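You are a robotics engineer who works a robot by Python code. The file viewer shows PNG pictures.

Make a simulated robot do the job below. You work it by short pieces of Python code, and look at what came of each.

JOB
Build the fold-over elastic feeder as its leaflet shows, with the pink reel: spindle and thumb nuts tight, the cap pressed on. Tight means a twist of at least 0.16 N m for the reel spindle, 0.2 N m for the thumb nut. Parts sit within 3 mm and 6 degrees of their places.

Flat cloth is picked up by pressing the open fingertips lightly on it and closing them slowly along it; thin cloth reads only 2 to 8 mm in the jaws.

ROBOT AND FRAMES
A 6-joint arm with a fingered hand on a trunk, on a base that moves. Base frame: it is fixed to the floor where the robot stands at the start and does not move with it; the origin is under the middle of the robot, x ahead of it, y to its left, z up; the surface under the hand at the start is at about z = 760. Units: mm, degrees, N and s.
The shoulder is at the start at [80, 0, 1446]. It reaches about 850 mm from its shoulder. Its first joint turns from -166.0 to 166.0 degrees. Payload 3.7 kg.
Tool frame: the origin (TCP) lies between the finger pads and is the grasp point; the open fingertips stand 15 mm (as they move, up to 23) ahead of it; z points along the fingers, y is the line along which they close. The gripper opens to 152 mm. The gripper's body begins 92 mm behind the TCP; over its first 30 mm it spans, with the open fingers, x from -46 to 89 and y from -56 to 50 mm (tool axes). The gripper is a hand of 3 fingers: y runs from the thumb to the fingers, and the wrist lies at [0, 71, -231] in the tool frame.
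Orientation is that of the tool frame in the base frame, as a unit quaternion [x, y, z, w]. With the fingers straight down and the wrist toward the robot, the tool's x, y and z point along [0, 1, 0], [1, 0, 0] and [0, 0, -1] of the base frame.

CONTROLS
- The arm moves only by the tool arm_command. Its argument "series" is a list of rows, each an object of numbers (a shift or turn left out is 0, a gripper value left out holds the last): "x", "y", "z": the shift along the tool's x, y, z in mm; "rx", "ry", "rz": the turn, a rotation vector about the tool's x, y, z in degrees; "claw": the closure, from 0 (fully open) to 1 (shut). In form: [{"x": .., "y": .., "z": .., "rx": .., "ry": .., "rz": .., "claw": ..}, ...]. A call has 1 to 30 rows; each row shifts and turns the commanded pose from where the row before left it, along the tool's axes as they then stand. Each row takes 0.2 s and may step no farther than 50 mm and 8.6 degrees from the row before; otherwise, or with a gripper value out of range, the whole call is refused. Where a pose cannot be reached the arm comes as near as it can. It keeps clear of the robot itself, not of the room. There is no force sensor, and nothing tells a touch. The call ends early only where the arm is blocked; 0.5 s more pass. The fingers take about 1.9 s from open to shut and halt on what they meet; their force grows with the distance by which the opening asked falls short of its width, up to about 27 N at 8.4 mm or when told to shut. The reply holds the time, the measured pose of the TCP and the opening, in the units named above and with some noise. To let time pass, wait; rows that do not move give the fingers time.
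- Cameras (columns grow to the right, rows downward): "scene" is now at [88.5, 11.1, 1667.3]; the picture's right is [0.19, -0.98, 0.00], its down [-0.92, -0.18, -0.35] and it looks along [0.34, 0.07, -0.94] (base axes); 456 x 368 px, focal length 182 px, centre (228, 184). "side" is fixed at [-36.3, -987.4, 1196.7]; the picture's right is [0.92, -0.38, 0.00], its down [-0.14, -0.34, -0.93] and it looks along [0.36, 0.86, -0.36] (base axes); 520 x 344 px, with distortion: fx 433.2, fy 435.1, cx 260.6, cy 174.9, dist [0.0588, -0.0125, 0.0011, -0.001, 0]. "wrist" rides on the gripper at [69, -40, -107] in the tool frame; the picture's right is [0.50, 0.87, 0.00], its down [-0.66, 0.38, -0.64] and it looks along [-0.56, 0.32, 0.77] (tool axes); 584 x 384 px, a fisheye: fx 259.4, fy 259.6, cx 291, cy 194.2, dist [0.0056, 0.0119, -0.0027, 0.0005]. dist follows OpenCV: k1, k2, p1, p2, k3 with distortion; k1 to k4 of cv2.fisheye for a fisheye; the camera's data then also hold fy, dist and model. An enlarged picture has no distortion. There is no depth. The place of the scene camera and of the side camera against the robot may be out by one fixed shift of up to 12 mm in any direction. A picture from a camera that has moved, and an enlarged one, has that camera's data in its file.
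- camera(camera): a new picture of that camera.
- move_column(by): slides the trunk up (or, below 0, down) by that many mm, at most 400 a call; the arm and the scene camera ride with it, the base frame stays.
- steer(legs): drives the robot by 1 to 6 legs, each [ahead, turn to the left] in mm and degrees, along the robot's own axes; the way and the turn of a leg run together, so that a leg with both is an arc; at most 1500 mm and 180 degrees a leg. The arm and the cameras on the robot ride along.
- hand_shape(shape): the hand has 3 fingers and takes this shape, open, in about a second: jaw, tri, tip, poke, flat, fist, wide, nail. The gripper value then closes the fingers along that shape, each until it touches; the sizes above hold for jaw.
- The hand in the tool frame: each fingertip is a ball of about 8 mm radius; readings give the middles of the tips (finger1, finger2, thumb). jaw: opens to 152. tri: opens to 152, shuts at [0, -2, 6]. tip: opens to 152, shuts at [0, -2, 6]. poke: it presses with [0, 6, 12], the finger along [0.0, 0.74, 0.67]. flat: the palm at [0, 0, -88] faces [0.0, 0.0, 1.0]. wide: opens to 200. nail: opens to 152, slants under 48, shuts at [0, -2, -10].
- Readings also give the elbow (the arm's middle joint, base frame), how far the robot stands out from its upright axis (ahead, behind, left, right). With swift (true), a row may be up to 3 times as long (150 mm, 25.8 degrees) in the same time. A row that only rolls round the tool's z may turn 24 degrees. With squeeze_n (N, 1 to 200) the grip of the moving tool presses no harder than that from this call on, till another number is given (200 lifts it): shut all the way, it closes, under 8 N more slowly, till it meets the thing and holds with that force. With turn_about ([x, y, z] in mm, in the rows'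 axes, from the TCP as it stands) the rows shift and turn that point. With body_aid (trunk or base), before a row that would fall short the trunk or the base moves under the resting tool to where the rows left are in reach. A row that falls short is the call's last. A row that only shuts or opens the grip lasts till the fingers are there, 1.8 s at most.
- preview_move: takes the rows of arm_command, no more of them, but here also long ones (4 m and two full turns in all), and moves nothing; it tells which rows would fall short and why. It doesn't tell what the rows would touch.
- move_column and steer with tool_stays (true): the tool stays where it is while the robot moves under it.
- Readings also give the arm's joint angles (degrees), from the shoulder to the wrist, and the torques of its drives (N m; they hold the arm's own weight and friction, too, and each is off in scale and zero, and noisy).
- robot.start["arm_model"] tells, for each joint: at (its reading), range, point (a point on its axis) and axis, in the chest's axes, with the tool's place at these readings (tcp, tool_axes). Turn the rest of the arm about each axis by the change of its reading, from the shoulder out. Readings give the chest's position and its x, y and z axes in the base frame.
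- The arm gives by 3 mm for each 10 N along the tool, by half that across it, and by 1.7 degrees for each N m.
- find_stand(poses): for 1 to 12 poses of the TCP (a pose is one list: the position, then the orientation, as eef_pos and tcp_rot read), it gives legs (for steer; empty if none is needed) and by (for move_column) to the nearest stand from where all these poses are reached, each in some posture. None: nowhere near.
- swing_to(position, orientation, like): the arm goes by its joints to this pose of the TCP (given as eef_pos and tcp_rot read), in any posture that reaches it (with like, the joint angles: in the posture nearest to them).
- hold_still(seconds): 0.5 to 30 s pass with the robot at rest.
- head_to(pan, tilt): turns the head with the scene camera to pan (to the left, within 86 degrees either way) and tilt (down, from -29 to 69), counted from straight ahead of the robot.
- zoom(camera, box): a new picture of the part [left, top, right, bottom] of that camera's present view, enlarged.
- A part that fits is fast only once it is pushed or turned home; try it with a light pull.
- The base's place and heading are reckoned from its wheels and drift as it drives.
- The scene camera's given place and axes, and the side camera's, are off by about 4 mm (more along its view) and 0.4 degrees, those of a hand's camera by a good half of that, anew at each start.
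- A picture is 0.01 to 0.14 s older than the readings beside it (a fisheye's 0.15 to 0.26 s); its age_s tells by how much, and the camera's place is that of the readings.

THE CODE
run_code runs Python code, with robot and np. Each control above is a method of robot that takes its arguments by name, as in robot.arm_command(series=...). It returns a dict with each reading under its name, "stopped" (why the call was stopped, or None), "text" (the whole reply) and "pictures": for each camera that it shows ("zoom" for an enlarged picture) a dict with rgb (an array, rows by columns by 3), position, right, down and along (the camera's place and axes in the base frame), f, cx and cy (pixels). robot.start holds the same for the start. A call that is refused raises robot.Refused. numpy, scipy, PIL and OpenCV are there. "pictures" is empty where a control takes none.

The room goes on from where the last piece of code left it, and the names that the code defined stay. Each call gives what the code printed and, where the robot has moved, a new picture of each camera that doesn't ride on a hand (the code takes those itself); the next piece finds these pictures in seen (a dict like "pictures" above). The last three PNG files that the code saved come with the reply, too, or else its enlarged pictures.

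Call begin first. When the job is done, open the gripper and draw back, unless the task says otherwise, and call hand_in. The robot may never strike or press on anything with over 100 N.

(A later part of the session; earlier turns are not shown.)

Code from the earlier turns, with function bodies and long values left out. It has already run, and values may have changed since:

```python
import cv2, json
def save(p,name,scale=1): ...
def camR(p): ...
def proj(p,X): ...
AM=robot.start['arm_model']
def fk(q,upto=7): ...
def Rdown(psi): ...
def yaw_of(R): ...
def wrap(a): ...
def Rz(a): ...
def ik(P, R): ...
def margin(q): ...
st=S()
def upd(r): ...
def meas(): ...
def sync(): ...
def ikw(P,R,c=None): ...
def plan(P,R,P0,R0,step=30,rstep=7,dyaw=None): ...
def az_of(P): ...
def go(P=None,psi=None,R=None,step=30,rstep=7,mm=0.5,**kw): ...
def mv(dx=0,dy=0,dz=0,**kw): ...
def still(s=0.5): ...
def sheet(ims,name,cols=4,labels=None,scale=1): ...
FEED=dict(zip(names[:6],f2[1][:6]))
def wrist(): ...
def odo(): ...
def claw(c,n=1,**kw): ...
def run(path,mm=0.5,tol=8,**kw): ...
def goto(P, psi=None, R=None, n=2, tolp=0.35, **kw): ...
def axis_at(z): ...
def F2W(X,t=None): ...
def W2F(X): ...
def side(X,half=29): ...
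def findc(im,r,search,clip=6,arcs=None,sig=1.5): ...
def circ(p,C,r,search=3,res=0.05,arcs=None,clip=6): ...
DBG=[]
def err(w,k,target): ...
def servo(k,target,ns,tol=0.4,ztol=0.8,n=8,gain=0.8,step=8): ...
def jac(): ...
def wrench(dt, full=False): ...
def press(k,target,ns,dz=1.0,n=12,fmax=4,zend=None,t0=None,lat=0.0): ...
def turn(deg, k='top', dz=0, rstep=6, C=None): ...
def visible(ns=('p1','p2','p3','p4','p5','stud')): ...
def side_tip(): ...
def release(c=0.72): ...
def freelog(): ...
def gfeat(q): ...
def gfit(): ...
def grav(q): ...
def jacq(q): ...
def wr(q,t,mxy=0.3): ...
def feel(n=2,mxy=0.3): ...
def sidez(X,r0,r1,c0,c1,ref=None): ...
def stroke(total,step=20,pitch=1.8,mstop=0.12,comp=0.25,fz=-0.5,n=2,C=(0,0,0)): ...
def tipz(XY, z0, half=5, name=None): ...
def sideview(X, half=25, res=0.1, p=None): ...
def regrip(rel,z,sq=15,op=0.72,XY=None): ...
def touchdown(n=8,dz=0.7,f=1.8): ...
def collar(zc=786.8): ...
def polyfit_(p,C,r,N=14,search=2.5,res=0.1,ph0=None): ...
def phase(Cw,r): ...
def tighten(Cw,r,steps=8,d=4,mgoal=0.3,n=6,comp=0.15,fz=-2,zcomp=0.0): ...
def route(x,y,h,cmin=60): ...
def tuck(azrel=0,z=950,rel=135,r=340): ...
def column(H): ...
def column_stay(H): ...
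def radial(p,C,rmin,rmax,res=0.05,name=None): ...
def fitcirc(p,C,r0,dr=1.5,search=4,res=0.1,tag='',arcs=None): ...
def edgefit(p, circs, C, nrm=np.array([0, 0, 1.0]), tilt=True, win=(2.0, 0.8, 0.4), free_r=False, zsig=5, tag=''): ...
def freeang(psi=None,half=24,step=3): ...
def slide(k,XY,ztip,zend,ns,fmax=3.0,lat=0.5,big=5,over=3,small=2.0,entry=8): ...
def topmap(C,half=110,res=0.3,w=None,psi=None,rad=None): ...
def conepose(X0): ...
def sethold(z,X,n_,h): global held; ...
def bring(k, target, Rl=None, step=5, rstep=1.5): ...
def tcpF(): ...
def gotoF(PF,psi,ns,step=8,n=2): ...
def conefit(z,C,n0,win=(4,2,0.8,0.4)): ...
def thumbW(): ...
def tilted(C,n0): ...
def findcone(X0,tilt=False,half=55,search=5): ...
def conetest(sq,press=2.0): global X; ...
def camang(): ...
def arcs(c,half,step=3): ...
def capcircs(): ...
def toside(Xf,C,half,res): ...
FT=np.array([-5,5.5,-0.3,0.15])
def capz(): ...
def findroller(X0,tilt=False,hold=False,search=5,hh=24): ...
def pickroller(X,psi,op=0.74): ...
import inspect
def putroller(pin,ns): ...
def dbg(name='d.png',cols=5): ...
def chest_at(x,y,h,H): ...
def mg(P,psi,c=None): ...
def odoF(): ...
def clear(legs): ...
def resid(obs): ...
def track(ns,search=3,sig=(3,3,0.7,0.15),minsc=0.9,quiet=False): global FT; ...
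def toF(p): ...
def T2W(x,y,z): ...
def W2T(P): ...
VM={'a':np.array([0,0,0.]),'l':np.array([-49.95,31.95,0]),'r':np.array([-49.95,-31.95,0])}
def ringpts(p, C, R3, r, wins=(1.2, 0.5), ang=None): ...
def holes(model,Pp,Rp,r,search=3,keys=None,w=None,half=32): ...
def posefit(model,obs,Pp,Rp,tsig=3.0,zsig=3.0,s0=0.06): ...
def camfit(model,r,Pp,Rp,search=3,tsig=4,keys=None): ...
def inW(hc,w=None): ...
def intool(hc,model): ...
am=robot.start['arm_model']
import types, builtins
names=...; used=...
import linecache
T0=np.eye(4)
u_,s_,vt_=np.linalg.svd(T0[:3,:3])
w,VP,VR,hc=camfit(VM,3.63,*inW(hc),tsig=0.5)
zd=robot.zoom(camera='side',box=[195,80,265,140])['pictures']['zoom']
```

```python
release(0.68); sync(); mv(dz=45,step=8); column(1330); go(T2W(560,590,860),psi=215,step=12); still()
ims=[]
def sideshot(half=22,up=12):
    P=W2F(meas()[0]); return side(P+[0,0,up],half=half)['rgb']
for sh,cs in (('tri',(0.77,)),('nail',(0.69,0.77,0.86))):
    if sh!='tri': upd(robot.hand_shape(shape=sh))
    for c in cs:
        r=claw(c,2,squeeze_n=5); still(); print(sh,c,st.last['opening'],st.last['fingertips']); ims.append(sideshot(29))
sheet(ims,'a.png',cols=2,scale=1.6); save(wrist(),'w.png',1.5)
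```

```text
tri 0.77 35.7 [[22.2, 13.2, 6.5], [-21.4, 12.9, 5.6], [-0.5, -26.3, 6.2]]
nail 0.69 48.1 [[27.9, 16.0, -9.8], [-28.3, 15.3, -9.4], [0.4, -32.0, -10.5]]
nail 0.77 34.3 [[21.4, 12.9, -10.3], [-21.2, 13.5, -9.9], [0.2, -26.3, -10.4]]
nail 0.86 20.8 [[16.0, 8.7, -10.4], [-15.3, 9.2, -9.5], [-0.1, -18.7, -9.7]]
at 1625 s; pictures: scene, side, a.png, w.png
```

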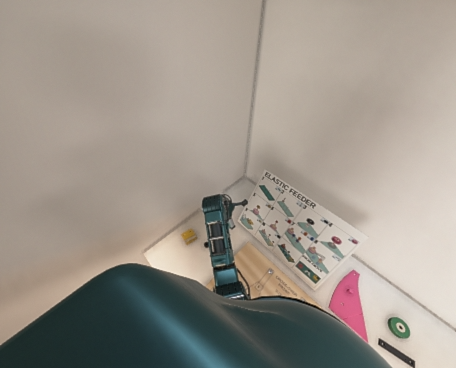

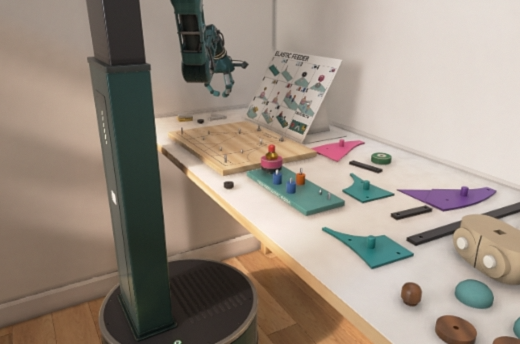

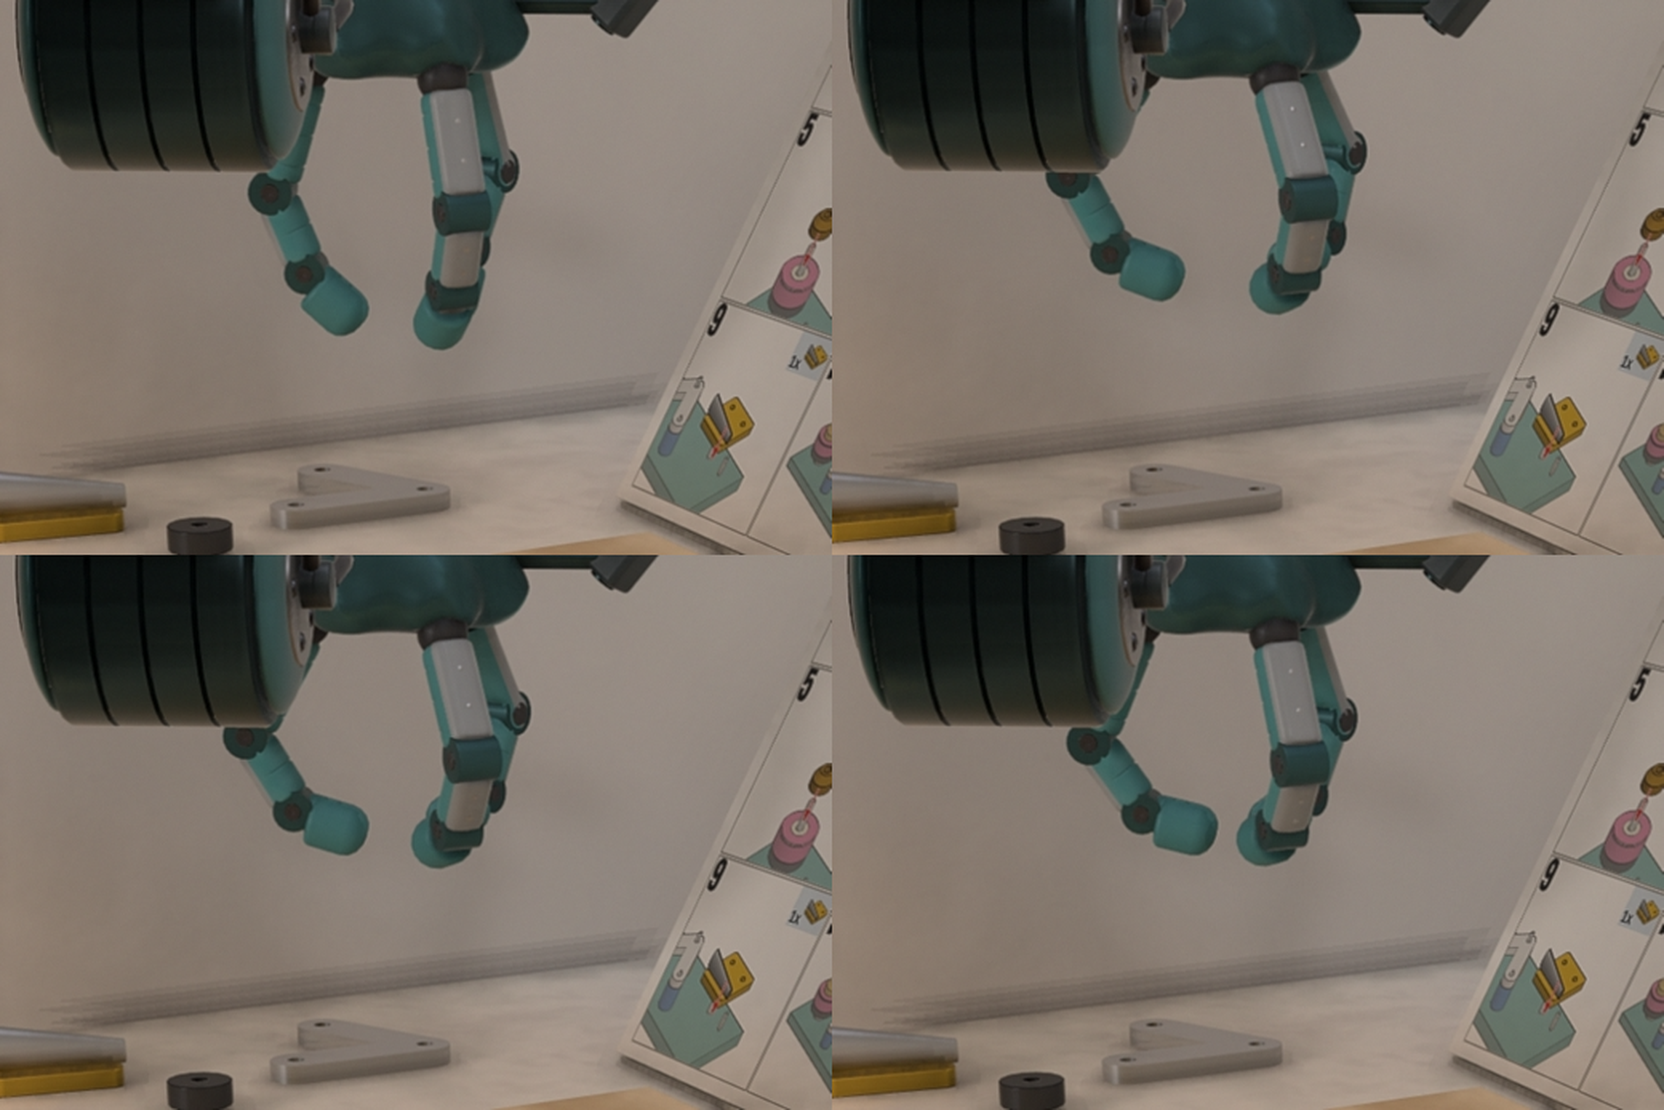

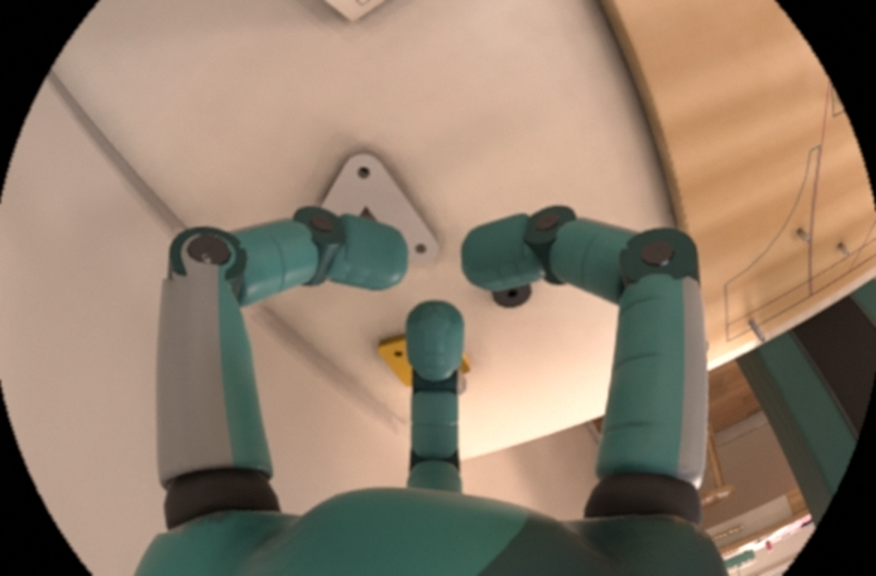

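```python
claw(0.69,2); still()
G=VP+VR@[-11.5,0,0]; psiV=np.degrees(np.arctan2(VR[1,0],VR[0,0]))+240
goto([G[0],G[1],790],psi=psiV,step=10)
DBG.clear(); w,VP,VR,hc=camfit(VM,3.63,VP,VR,tsig=0.3); G=VP+VR@[-11.5,0,0]; psiV=np.degrees(np.arctan2(VR[1,0],VR[0,0]))+240; print(G-axis_at(G[2]))
goto([G[0],G[1],765],psi=psiV,step=5); print(feel(2)[:3])
w,VP,VR,hc=camfit(VM,3.63,VP,VR,tsig=0.3); G=VP+VR@[-11.5,0,0]; e=G-axis_at(G[2]); print(e); mv(e[0]*0.7,e[1]*0.7,0)
print(touchdown(n=12,dz=0.7,f=2.0))
w,VP,VR,hc=camfit(VM,3.63,VP,VR,tsig=0.3); print(intool(hc,VM),st.last['fingertips']); save(w,'w.png',2); DBG.clear()
```

```text
pose [532.08 683.39 767.57] yaw -26.6 tilt [-0.14  0.06] res [0.01 0.01 0.01] r [np.float64(3.64), np.float64(3.63), np.float64(3.65)] in [1.01, 1.0, 1.01]
[0.4  0.74 0.  ]
[-0.02 -0.03  0.26]
pose [532.06 683.33 767.63] yaw -26.7 tilt [-0.1   0.07] res [0. 0. 0.] r [np.float64(3.65), np.float64(3.64), np.float64(3.66)] in [1.01, 1.01, 1.0]
[1.29 0.71 0.  ]
z 762.4 Fz 0.1 48.4
z 762.4 Fz -0.1 48.4
z 761.5 Fz -0.4 48.4
z 761.5 Fz -0.2 48.4
z 761.3 Fz -0.7 48.4
z 759.9 Fz -0.1 48.4
z 758.6 Fz -1.1 47.9
z 758.4 Fz -2.0 47.9
z 758.6 Fz -2.3 47.9
True
pose [531.99 682.58 767.79] yaw -26.6 tilt [-0.07  0.05] res [0. 0. 0.] r [np.float64(3.66), np.float64(3.65), np.float64(3.66)] in [1.01, 1.01, 1.0]
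{'a': array([ 10.96,  -4.51, -11.28]), 'l': array([-48.29,  -6.87, -11.14]), 'r': array([-16.01,  48.28, -11.27])} [[28.2, 16.2, -10.4], [-27.2, 15.9, -10.2], [0.2, -31.7, -10.0]]
at 1649 s; pictures: scene, side, w.png
```

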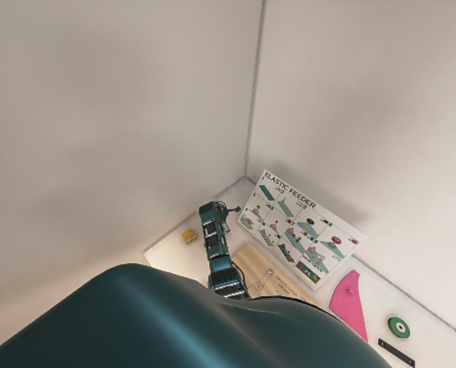

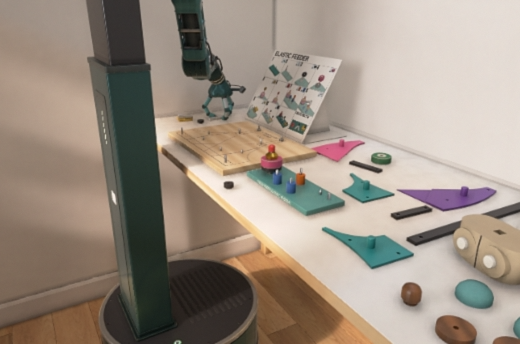

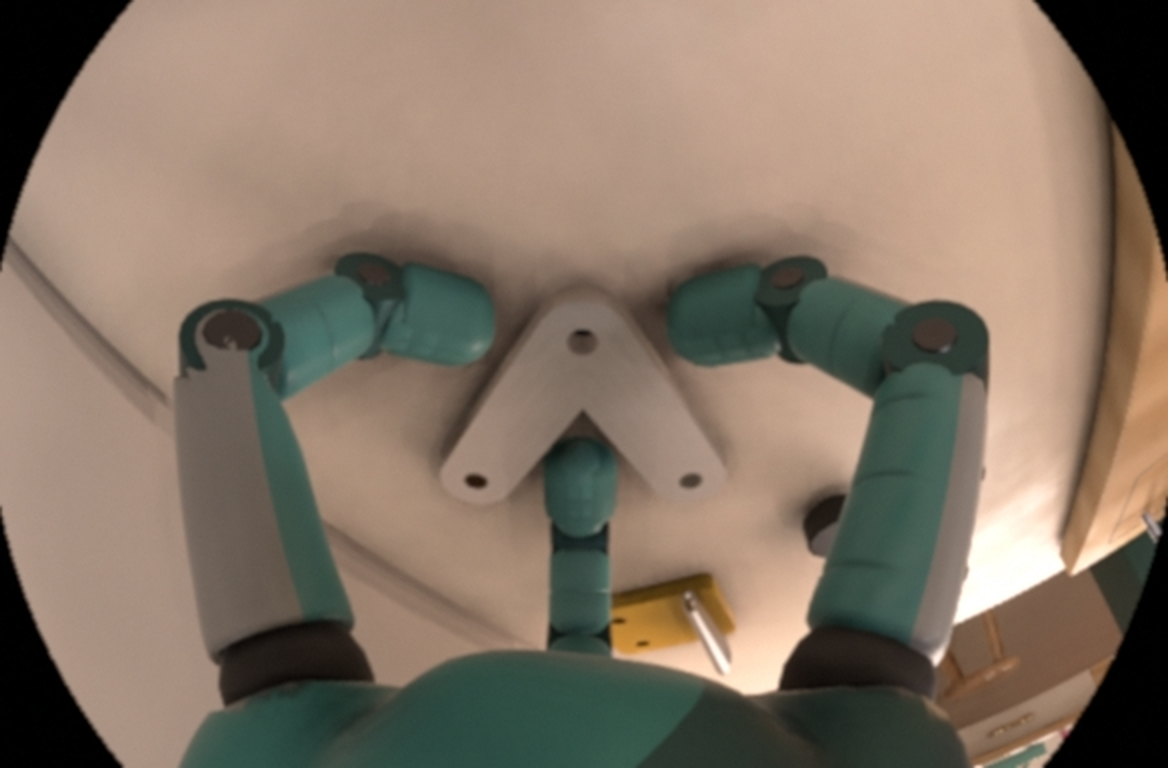

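```python
def camfit(model,r,Pp,Rp,search=3,tsig=4,keys=None,half=32):
    w,obs=holes(model,Pp,Rp,r,search=search,keys=keys,half=half); obs=[o for o in obs if o[4]>0.7]; P,R=posefit(model,obs,Pp,Rp,tsig=tsig)
    Rc=camR(w); return w,P,R,(Rc.T@(P-w['position']),Rc.T@R)
r=claw(1,2,squeeze_n=5); print(r['opening'],r['fingertips'],feel(2)[:3])
DBG.clear(); w,VP,VR,hc=camfit(VM,3.63,VP,VR); print(intool(hc,VM))
mv(dz=4,step=4); still(); w,VP,VR,hc=camfit(VM,3.63,*inW(hc),search=4); print(meas()[0],intool(hc,VM),st.last['opening'],st.last['fingertips'])
mv(dz=4,step=4); still(); w,VP,VR,hc=camfit(VM,3.63,*inW(hc),search=4); print(meas()[0],intool(hc,VM),st.last['opening'],st.last['fingertips'])
save(w,'w.png',2); DBG[:]=DBG[-6:]; dbg(cols=3)
save(side(W2F(meas()[0]),half=29),'b.png',2)
```

```text
32.5 [[22.0, 11.7, -10.1], [-20.2, 10.6, -10.4], [0.2, -24.8, -10.5]] [ 0.48  1.1  -1.14]
pose [532.68 684.17 767.9 ] yaw -26.4 tilt [-0.22  0.2 ] res [0. 0. 0.] r [np.float64(3.65), np.float64(3.63), np.float64(3.65)] in [1.0, 1.01, 1.01]
{'a': array([  9.98,  -5.5 , -12.41]), 'l': array([-49.28,  -7.57, -12.12]), 'r': array([-16.74,  47.42, -12.21])}
pose [533.71 685.78 771.44] yaw -26.3 tilt [-0.58  0.9 ] res [0. 0. 0.] r [np.float64(3.62), np.float64(3.58), np.float64(3.63)] in [0.75, 0.96, 1.01]
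[523.7 689.9 761.2] {'a': array([  9.78,  -5.41, -12.45]), 'l': array([-49.47,  -7.41, -11.33]), 'r': array([-16.87,  47.56, -11.95])} 31.2 [[20.1, 12.2, -11.4], [-19.7, 11.4, -11.2], [0.3, -24.7, -10.8]]
pose [532.22 684.06 775.35] yaw -26.2 tilt [-0.61  0.87] res [0. 0. 0.] r [np.float64(3.64), np.float64(3.64), np.float64(3.65)] in [0.76, 1.0, 0.99]
[522.2 688.3 764.8] {'a': array([  9.82,  -5.41, -12.36]), 'l': array([-49.43,  -7.29, -11.26]), 'r': array([-16.72,  47.59, -11.83])} 31.2 [[20.1, 12.2, -11.4], [-19.7, 11.1, -9.8], [0.3, -24.7, -10.8]]
at 1653 s; pictures: scene, side, w.png, d.png, b.png
```

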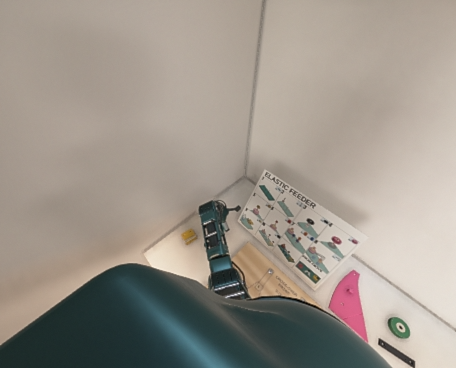

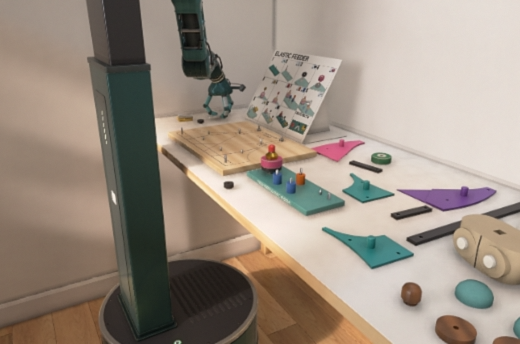

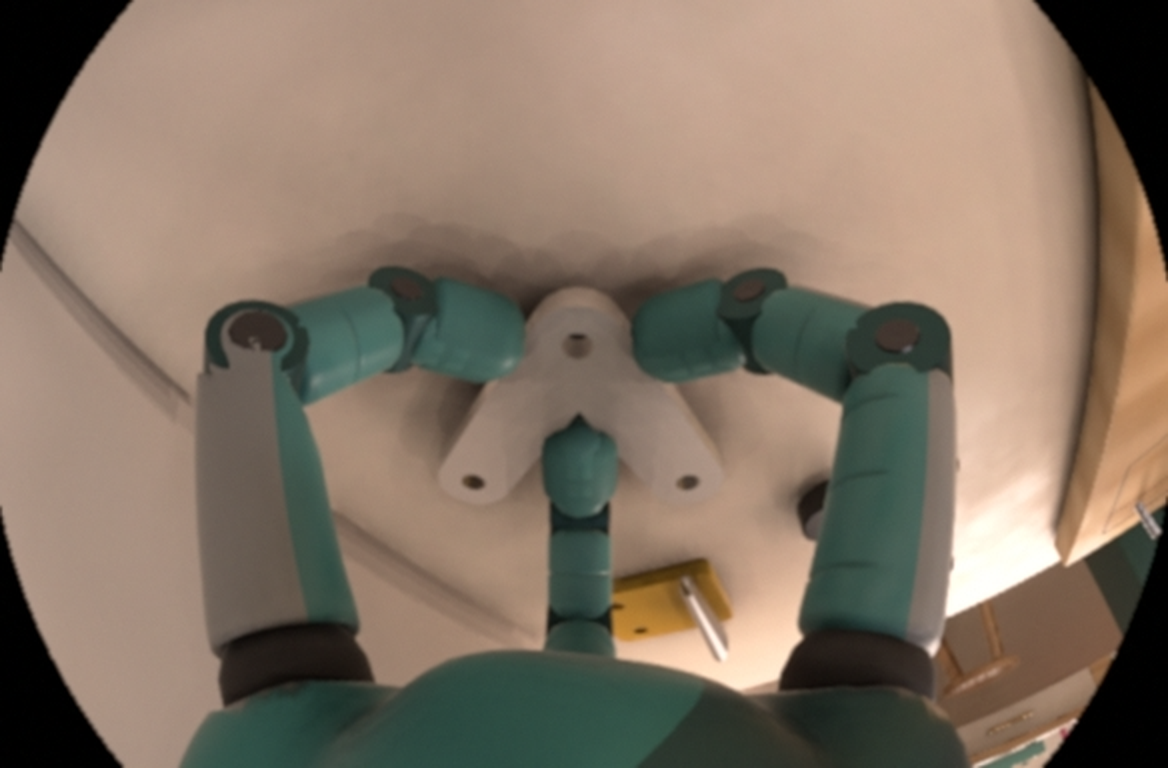

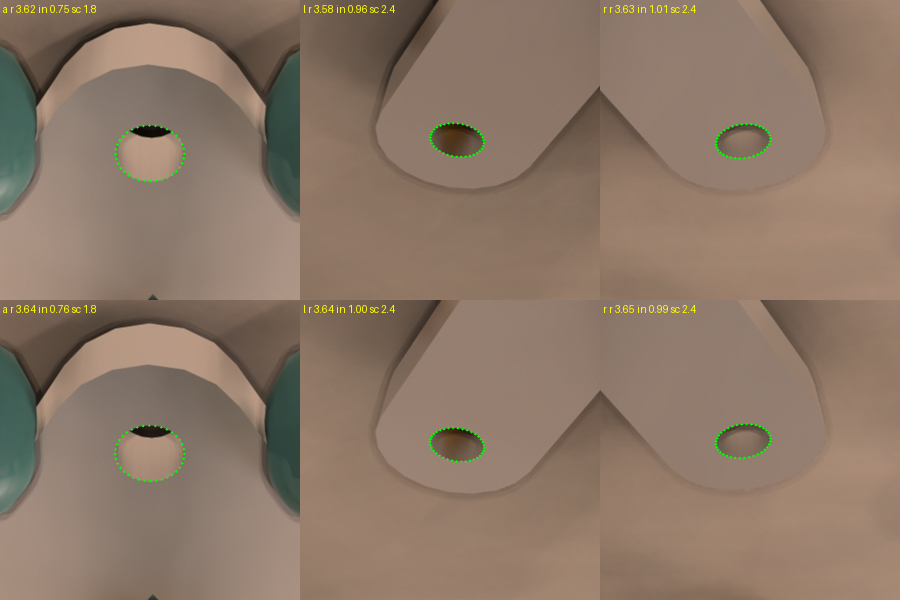

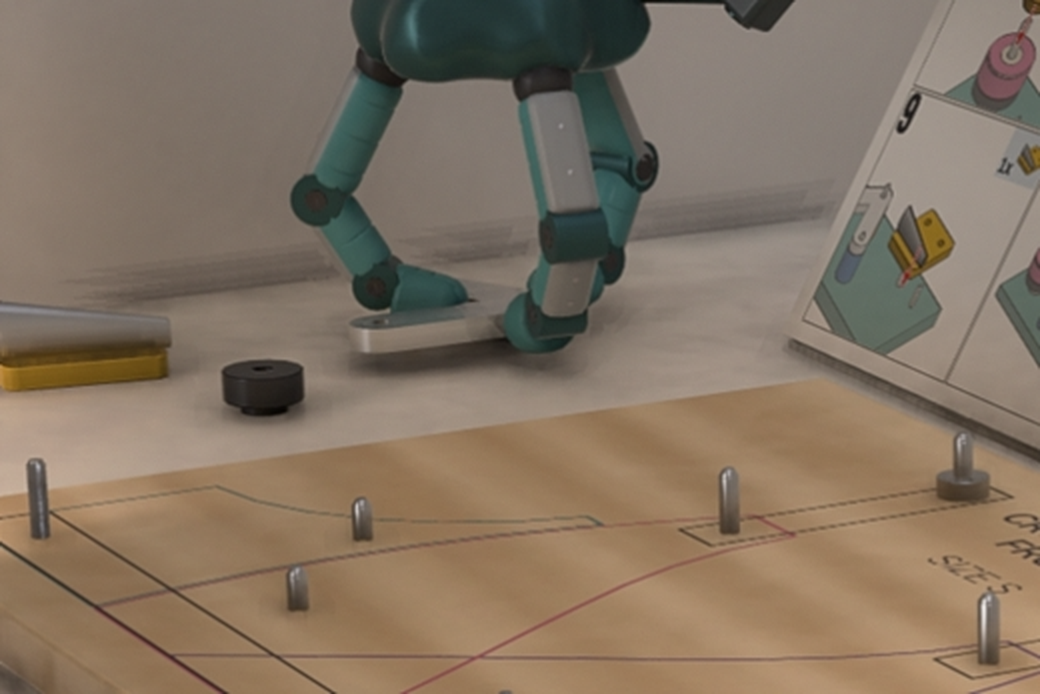

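```python
for i in range(6):
    still(10); DBG.clear(); w,VP,VR,hc=camfit(VM,3.63,*inW(hc),search=2); print(st.last['time_s'],intool(hc,VM),st.last['opening'])
print(feel(6))
```

```text
pose [532.41 684.12 774.99] yaw -26.2 tilt [-0.86  1.54] res [0. 0. 0.] r [np.float64(3.61), np.float64(3.58), np.float64(3.63)] in [0.82, 0.99, 1.01]
1663.1 {'a': array([  9.96,  -5.56, -12.  ]), 'l': array([-49.27,  -7.42, -10.17]), 'r': array([-16.57,  47.44, -11.3 ])} 30.5
pose [532.43 683.93 774.91] yaw -26.4 tilt [-1.38  1.4 ] res [0. 0. 0.] r [np.float64(3.62), np.float64(3.62), np.float64(3.61)] in [0.78, 1.0, 1.0]
1673.1 {'a': array([ 10.13,  -5.47, -11.93]), 'l': array([-49.08,  -7.57,  -9.94]), 'r': array([-16.6 ,  47.41, -10.68])} 30.5
pose [532.65 684.02 774.79] yaw -26.1 tilt [-1.    1.65] res [0. 0. 0.] r [np.float64(3.63), np.float64(3.64), np.float64(3.68)] in [0.79, 1.01, 1.0]
1683.1 {'a': array([ 10.16,  -5.7 , -11.81]), 'l': array([-49.04,  -7.54,  -9.8 ]), 'r': array([-16.34,  47.3 , -10.99])} 30.4
pose [532.53 683.99 775.01] yaw -26.2 tilt [-1.54  1.69] res [0. 0. 0.] r [np.float64(3.62), np.float64(3.62), np.float64(3.63)] in [0.76, 1.01, 1.0]
1693.1 {'a': array([ 10.13,  -5.59, -12.02]), 'l': array([-49.06,  -7.53,  -9.69]), 'r': array([-16.45,  47.35, -10.67])} 30.5
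pose [532.55 683.99 775.07] yaw -26.2 tilt [-1.65  1.71] res [0. 0. 0.] r [np.float64(3.63), np.float64(3.64), np.float64(3.65)] in [0.79, 1.01, 1.01]
1703.1 {'a': array([ 10.15,  -5.61, -12.08]), 'l': array([-49.03,  -7.53,  -9.68]), 'r': array([-16.42,  47.33, -10.63])} 30.4
pose [532.56 683.98 775.08] yaw -26.2 tilt [-1.66  1.7 ] res [0. 0. 0.] r [np.float64(3.63), np.float64(3.64), np.float64(3.65)] in [0.78, 1.01, 1.0]
1713.1 {'a': array([ 10.15,  -5.61, -12.09]), 'l': array([-49.02,  -7.53,  -9.69]), 'r': array([-16.41,  47.32, -10.64])} 30.4
[-0.06 -0.06  0.77  0.01 -0.   -0.  ]
at 1716 s; pictures: scene, side, 3535_zoom.png, 3536_zoom.png, 3537_zoom.png
```

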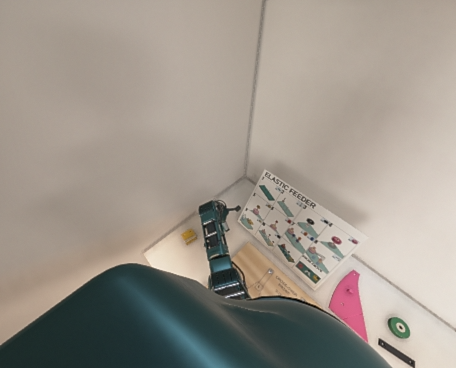

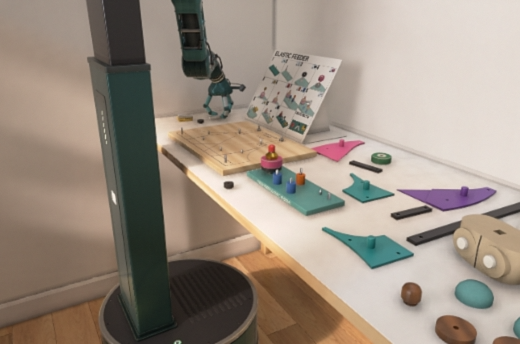

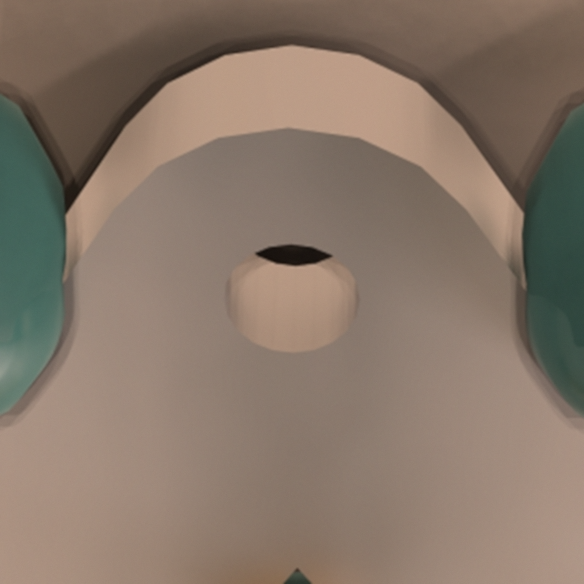

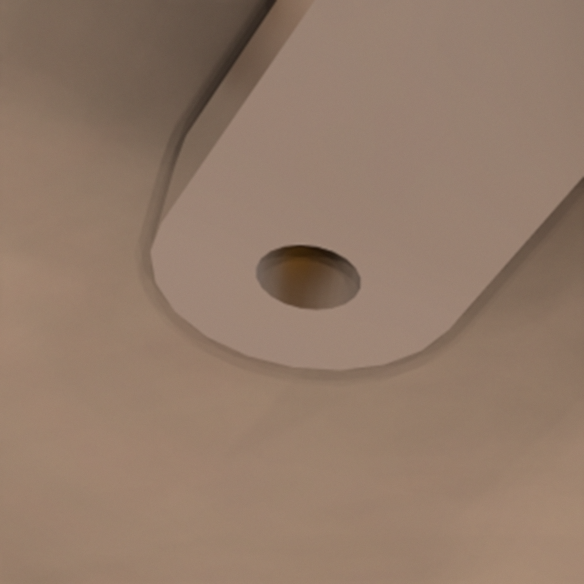

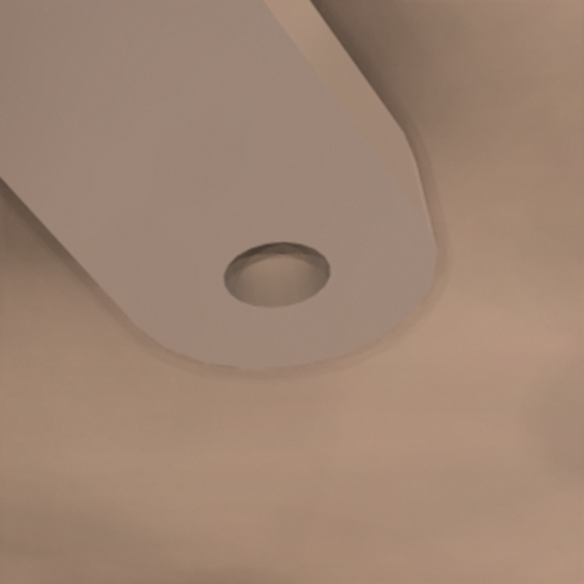

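```python
o=odo(); Pc=T2W(550,600,768); print(az_of(Pc))
Pp=F2W([433,-97.5,797])
for H in (1330,1360,1380,1400,1420,1446):
    c=chest_at(*o,H)
    print(H,[mg(Pc,psi,c) for psi in (214,180,150,120,100,85,70)],'pick',[mg(Pc-[0,0,10],psi,c) for psi in (170,190,205)],'place7',[mg(Pp+[0,0,dz],7,c) for dz in (0,30,60,85)],'place247',[mg(Pp+[0,0,dz],247,c) for dz in (0,30,60,85)])
```

```text
61.92112746410111
1330 [29, 35, 19, 7, 4, 3, 4] pick [31, 42, 41] place7 [4, -1, -6, -9] place247 [-7, -12, -18, -21]
1360 [33, 40, 25, 16, None, None, None] pick [37, 48, 45] place7 [9, 4, -1, -5] place247 [0, -7, -12, -17]
1380 [35, 44, 30, None, None, None, None] pick [41, 52, 48] place7 [13, 8, 2, -2] place247 [5, -2, -9, -13]
1400 [38, 48, 32, None, None, None, None] pick [42, 52, 52] place7 [18, 11, 6, 1] place247 [11, 2, -4, -10]
1420 [42, 43, None, None, None, None, None] pick [28, 43, 49] place7 [23, 16, 9, 5] place247 [15, 8, 0, -6]
1446 [44, 23, None, None, None, None, None] pick [None, 23, 35] place7 [21, 22, 15, 10] place247 [None, 19, 7, 0]
at 1716 s; pictures: none, as the robot has not moved
```

```python
sync(); Pc=T2W(550,600,768); go(Pc,step=8); still()
def chk(tag=''):
    global w,VP,VR,hc
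    DBG.clear(); w,VP,VR,hc=camfit(VM,3.63,*inW(hc),search=2); it=intool(hc,VM); print(tag,st.last['time_s'],[it[k][2] for k in 'alr'],st.last['opening'],feel(2)[:3])
chk()
for psi in (170,130,105,88):
    go(psi=psi,rstep=5); still(); chk(psi)
save(w,'w.png',1.5)
```

```text
pose [519.8  651.69 779.72] yaw -26.1 tilt [-1.34  1.75] res [0. 0. 0.] r [np.float64(3.64), np.float64(3.66), np.float64(3.68)] in [0.85, 0.99, 0.99]
 1718.1 [np.float64(-12.23), np.float64(-9.95), np.float64(-11.12)] 30.4 [-0.05 -0.12  0.88]
pose [513.31 647.1  777.7 ] yaw -68.6 tilt [-0.02  2.74] res [0. 0. 0.] r [np.float64(3.62), np.float64(3.59), np.float64(3.6)] in [0.82, 0.99, 1.01]
170 1721.9 [np.float64(-12.14), np.float64(-9.01), np.float64(-10.34)] 30.1 [-0.42 -0.37  0.84]
pose [505.09 646.24 779.16] yaw -108.7 tilt [1.68 2.59] res [0. 0. 0.] r [np.float64(3.63), np.float64(3.64), np.float64(3.63)] in [0.82, 1.01, 1.01]
130 1725.5 [np.float64(-12.07), np.float64(-8.9), np.float64(-9.94)] 30.0 [-0.29 -1.2   1.23]
pose [501.64 649.   778.41] yaw -133.6 tilt [2.83 1.44] res [0. 0. 0.] r [np.float64(3.64), np.float64(3.63), np.float64(3.65)] in [0.86, 1.01, 1.0]
105 1728.8 [np.float64(-12.13), np.float64(-8.65), np.float64(-9.87)] 30.3 [-0.23 -0.58  0.99]
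pose [499.98 651.17 778.44] yaw -150.9 tilt [3.68 0.55] res [0. 0. 0.] r [np.float64(3.64), np.float64(3.63), np.float64(3.63)] in [0.94, 1.01, 1.01]
88 1731.6 [np.float64(-12.14), np.float64(-8.38), np.float64(-9.59)] 30.4 [-0.15 -0.27  0.64]
at 1733 s; pictures: scene, side, w.png
```

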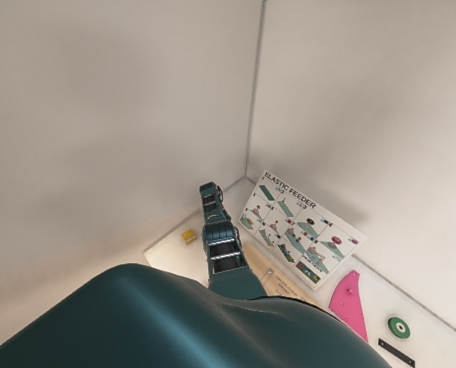

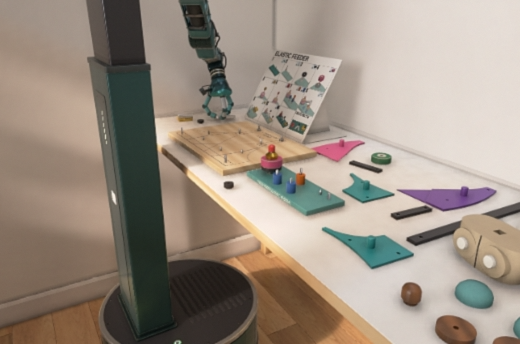

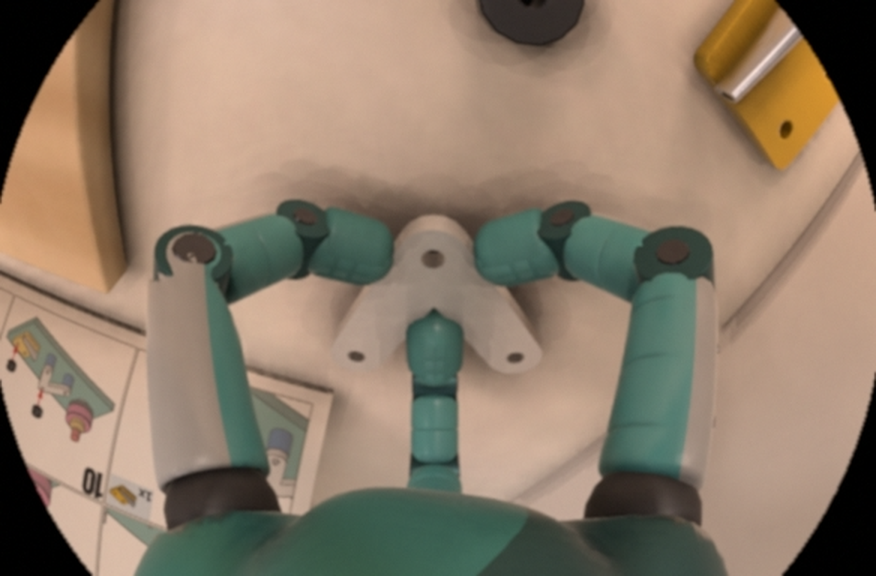

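```python
mv(dz=-6,step=3); print(touchdown(n=10,dz=0.8,f=1.5)); release(0.69); sync(); mv(dz=35,step=8); still()
DBG.clear(); Pp,Rp=VP.copy(),Rz(np.degrees(np.arctan2(VR[1,0],VR[0,0]))); Pp[2]=767.6
w,VP,VR,hc=camfit(VM,3.63,Pp,Rp,tsig=0.3,search=4); dbg()
psiV=np.degrees(np.arctan2(VR[1,0],VR[0,0]))+360; print(psiV)
go(psi=150,rstep=6); column_stay(1405); go(psi=psiV,rstep=6); still()
w=wrist(); save(w,'w.png',2); print([mg(np.r_[meas()[0][:2],zz],psiV) for zz in (756,800,850)])
```

```text
z 761.4 Fz 0.1 30.1
z 760.9 Fz 0.5 30.2
z 761.7 Fz -0.9 30.2
z 759.9 Fz -1.1 30.1
z 759.7 Fz -1.9 30.7
True
Traceback (most recent call last):
  File "code7", line 56, in mv
    def mv(dx=0,dy=0,dz=0,**kw): return go(st.P+[dx,dy,dz],**kw)
                                        ~~^^^^^^^^^^^^^^^^^^^^^^
  File "code7", line 55, in go
    return run(plan(P,R,st.P,st.R,step,rstep,dy),mm,**kw)
  File "code22", line 5, in run
    check(path,mm)
    ~~~~~^^^^^^^^^
  File "code7", line 37, in check
    if q is None or margin(q)<mm: raise RuntimeError(f'unreachable {P} yaw {yaw_of(R):.0f} q {q}')
                                  ^^^^^^^^^^^^^^^^^^^^^^^^^^^^^^^^^^^^^^^^^^^^^^^^^^^^^^^^^^^^^^^^
RuntimeError: unreachable [508.3 657.5 778.6] yaw 88 q [ -57.98   40.78    0.     38.2   -15.83 -115.52  -24.82]
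at 1746 s; pictures: scene, side
```

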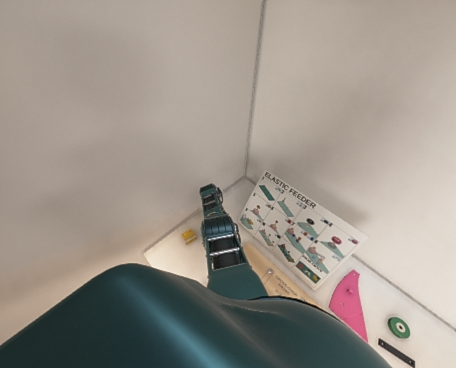

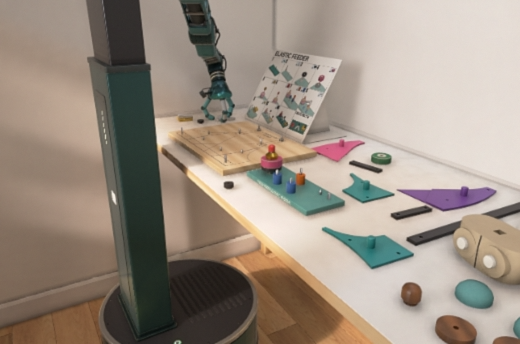

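```python
print(meas()[0],st.last['opening']); column(1366); print(meas()[0])
DBG.clear(); Pp,Rp=VP.copy(),Rz(np.degrees(np.arctan2(VR[1,0],VR[0,0]))); Pp[2]=767.6
w,VP,VR,hc=camfit(VM,3.63,Pp,Rp,tsig=0.3,search=4); dbg()
psiV=np.degrees(np.arctan2(VR[1,0],VR[0,0]))+360; print(psiV)
go(psi=160,rstep=6); column_stay(1405); go(psi=psiV,rstep=6); still()
w=wrist(); save(w,'w.png',2); print([mg(np.r_[meas()[0][:2],zz],psiV) for zz in (756,800,850)])
```

```text
[508.3 657.5 757.6] 47.4
[507.7 656.9 797.5]
pose [499.03 650.72 767.87] yaw -150.9 tilt [0.09 0.05] res [0.01 0.01 0.01] r [np.float64(3.65), np.float64(3.66), np.float64(3.66)] in [1.01, 1.01, 1.01]
209.0544561114324
[47, 40, 34]
at 1754 s; pictures: scene, side, d.png, w.png
```

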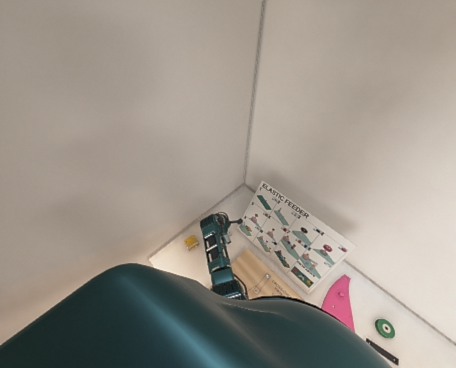

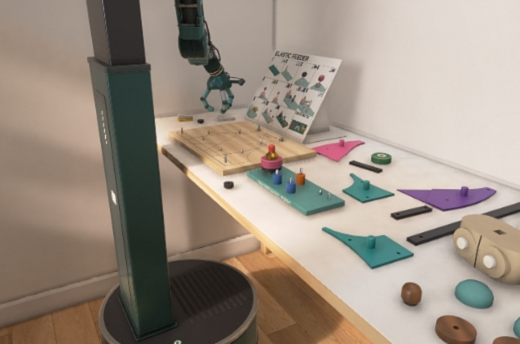

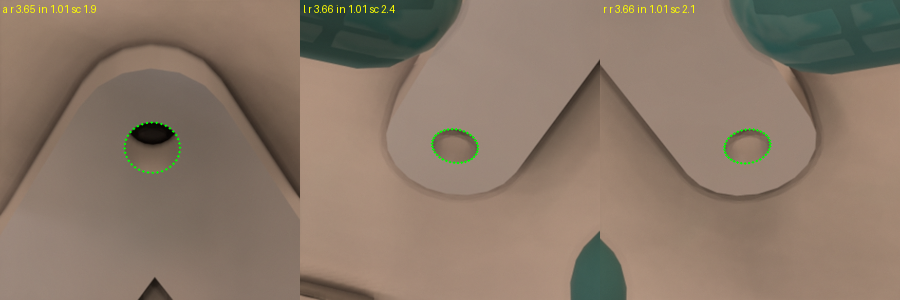

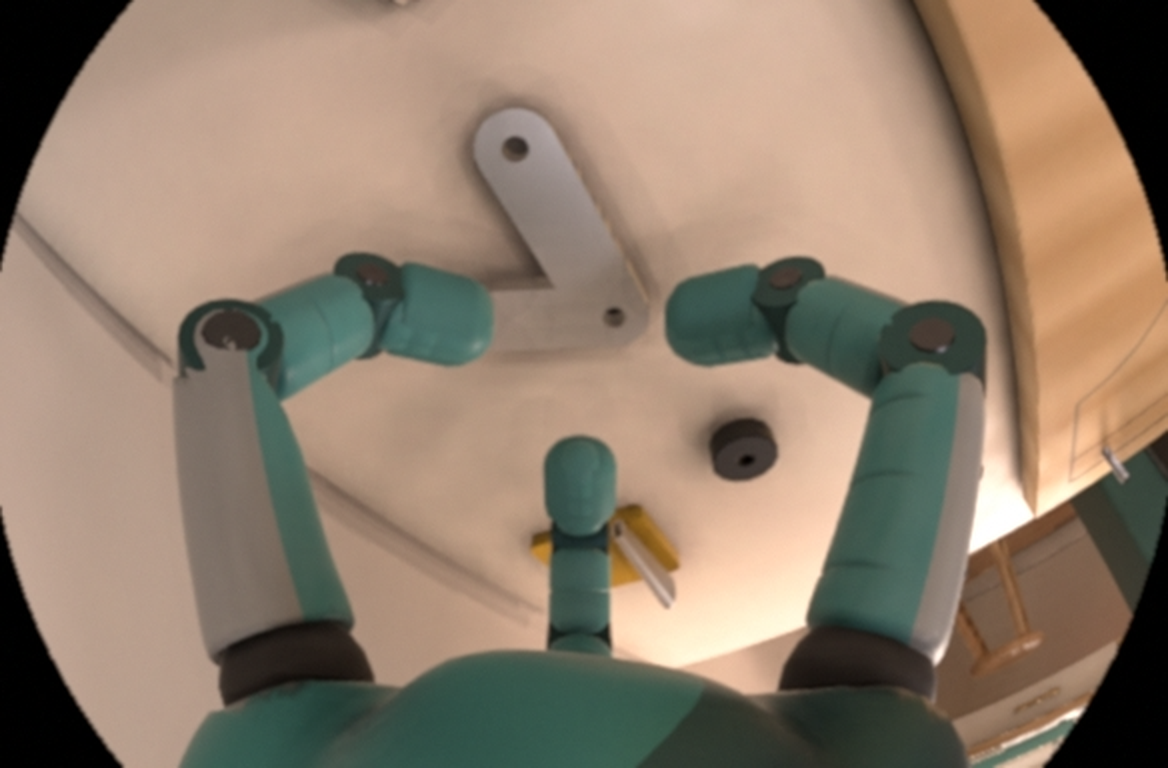

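```python
column(1422); P0=meas()[0].copy()
def pathvia(wps,step=28,rstep=6.5):
    P,R=st.P,st.R; out=[]
    for Q,psi in wps:
        Q=np.array(Q,float); R2=Rdown(psi) if np.isscalar(psi) else psi; a0,a1=az_of(P),az_of(Q)
        dy=wrap(yaw_of(R2)-a1)-wrap(yaw_of(R)-a0)+wrap(a1-a0)
        out+=plan(Q,R2,P,R,step,rstep,dy); P,R=Q,R2
    return out
zc_=840
CARRY=lambda:[(F2W([520,450,zc_]),168),(F2W([555,250,zc_]),115),(F2W([545,50,zc_]),66),(F2W([515,-90,zc_]),24),(F2W([433,-97.5,zc_]),7)]
sync(); mv(dz=zc_-st.P[2],step=15); claw(0.79,2)
path=pathvia(CARRY()); print(len(path),[round(margin(ikw(*p))) for p in path])
run(pathvia(CARRY()[:3])); still(); print(meas()[0],st.last['elbow']); w=wrist(); save(w,'w.png',2)
```

```text
35 [40, 42, 45, 45, 43, 42, 41, 41, 39, 38, 37, 36, 35, 34, 33, 32, 31, 31, 30, 29, 28, 28, 27, 26, 25, 24, 23, 22, 21, 20, 20, 21, 18, 15, 13]
[581.   43.8 841.7] [373.7, 235.2, 1089.9]
at 1764 s; pictures: scene, side, w.png
```

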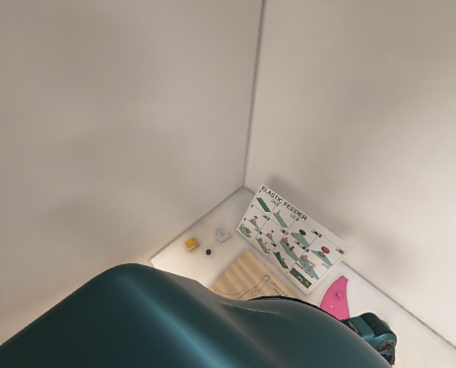

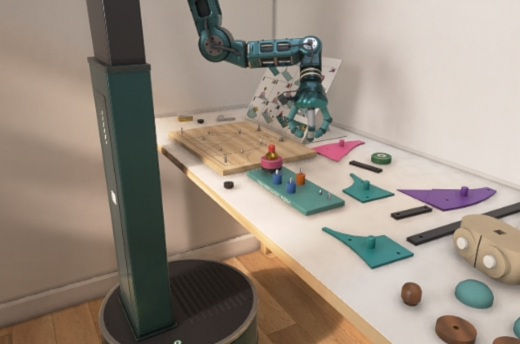

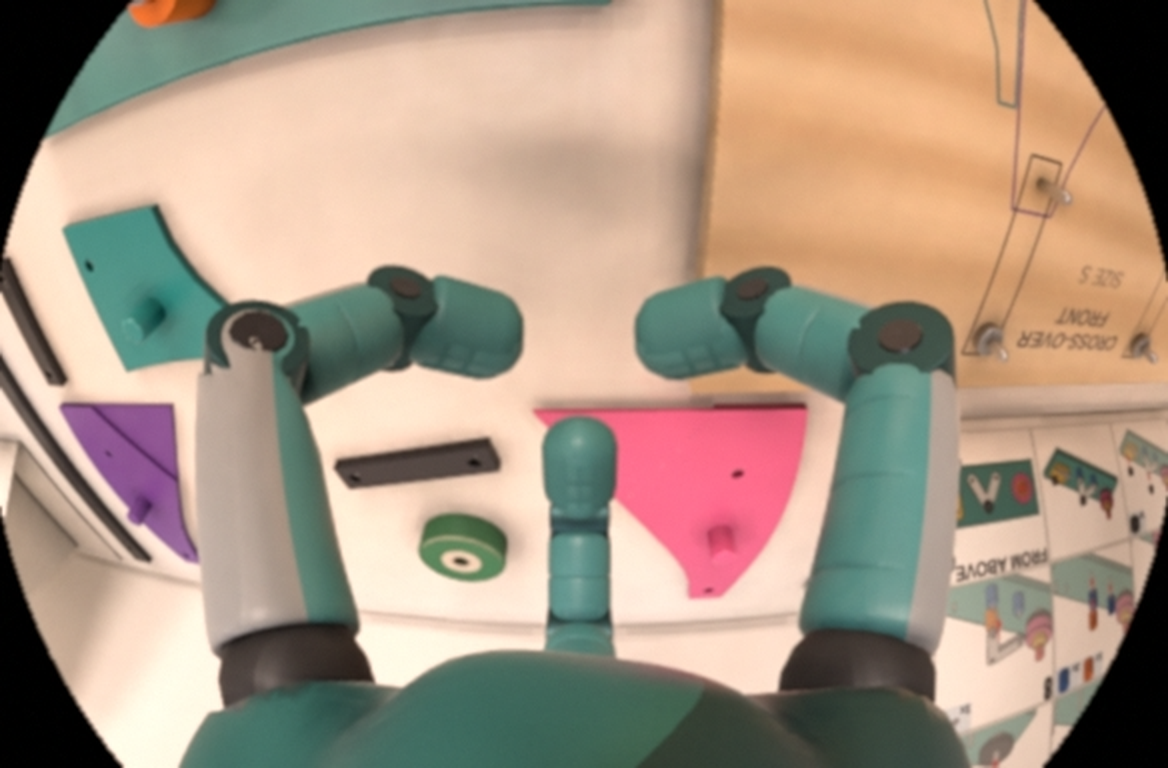

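```python
run(pathvia(CARRY()[3:])); still()
w=wrist(); d=cv2.resize(w['rgb'],None,fx=2,fy=2)
for n in ('p1','p2','p3','p4','p5'):
    q=proj(w,F2W(FEED[n]))[0]; print(n,q); cv2.circle(d,(int(q[0]*2),int(q[1]*2)),3,(255,0,0),-1)
save(d,'w.png')
```

```text
p1 [253.99  70.68]
p2 [211.07 158.46]
p3 [303.46 158.73]
p4 [255.4  208.89]
p5 [240.68 233.98]
at 1767 s; pictures: scene, side, w.png
```

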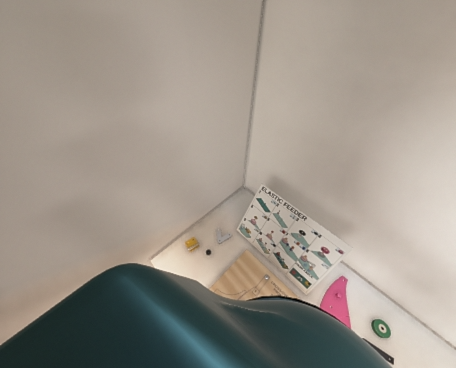

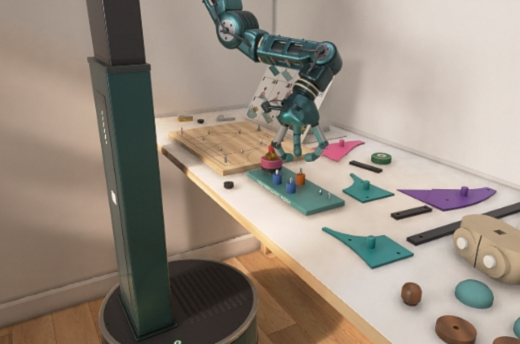

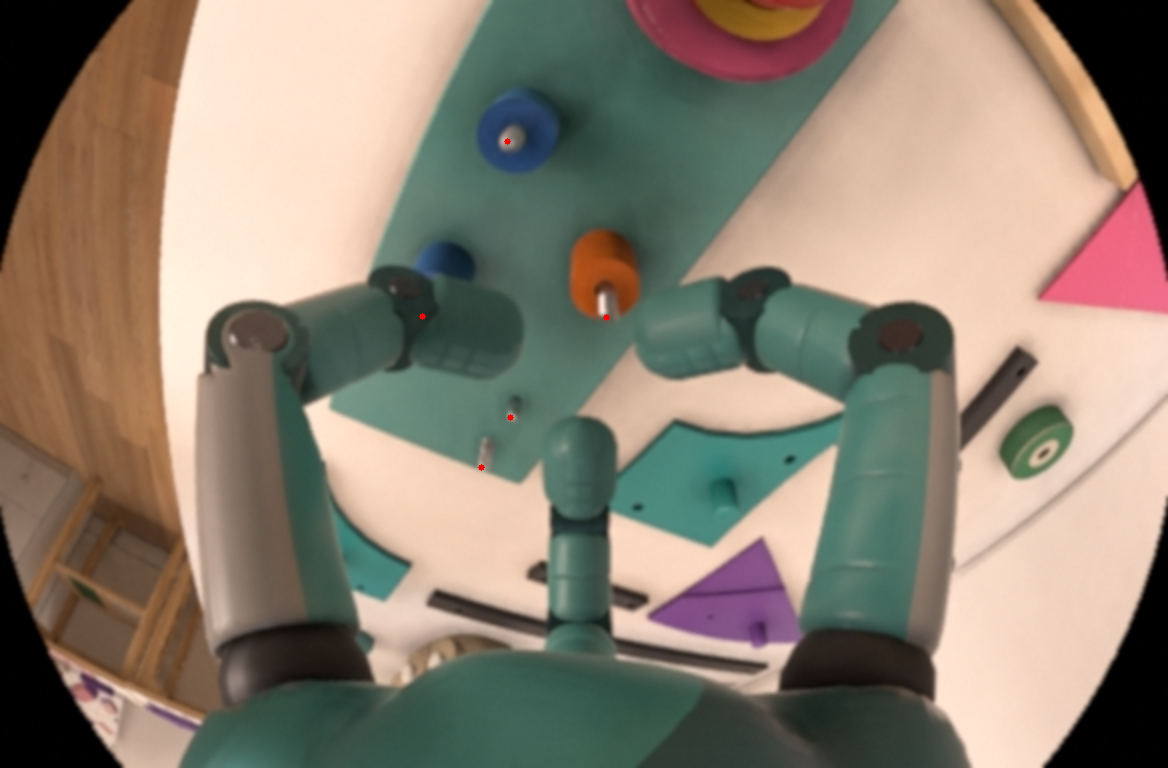

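```python
DBG.clear()
for zz in (840,830,822,814):
    mv(dz=zz+FT[2]*0-st.P[2],step=5); still(); w=track(['p1','p3','p4','p5'],search=2.5,sig=(3,3,0.7,0.5)); print(zz,meas()[0],[np.round(proj(w,F2W(FEED[n]))[0]) for n in ('p1','p3','p4','p5')])
dbg(cols=4); save(w,'w.png',2)
```

```text
dropped p4
FT [35.61 -7.32 -0.72  0.13] res [0.09 0.14 0.08]
840 [ 470.1 -107.   842.6] [array([257.,  71.]), array([306., 159.]), array([258., 209.]), array([243., 234.])]
dropped p4
FT [35.77 -7.62 -1.18  0.06] res [0.05 0.07 0.03]
830 [ 469.2 -107.   833.5] [array([256.,  76.]), array([307., 168.]), array([257., 217.]), array([242., 242.])]
dropped p4
FT [36.62 -7.72 -0.14  0.13] res [0.07 0.13 0.09]
822 [ 468.  -105.2  825.4] [array([254.,  82.]), array([309., 178.]), array([257., 224.]), array([241., 249.])]
dropped p4
FT [36.99 -7.54 -1.11  0.05] res [0.07 0.11 0.05]
814 [ 468.3 -106.   817.1] [array([252.,  87.]), array([310., 187.]), array([256., 232.]), array([240., 257.])]
at 1772 s; pictures: scene, side, d.png, w.png
```

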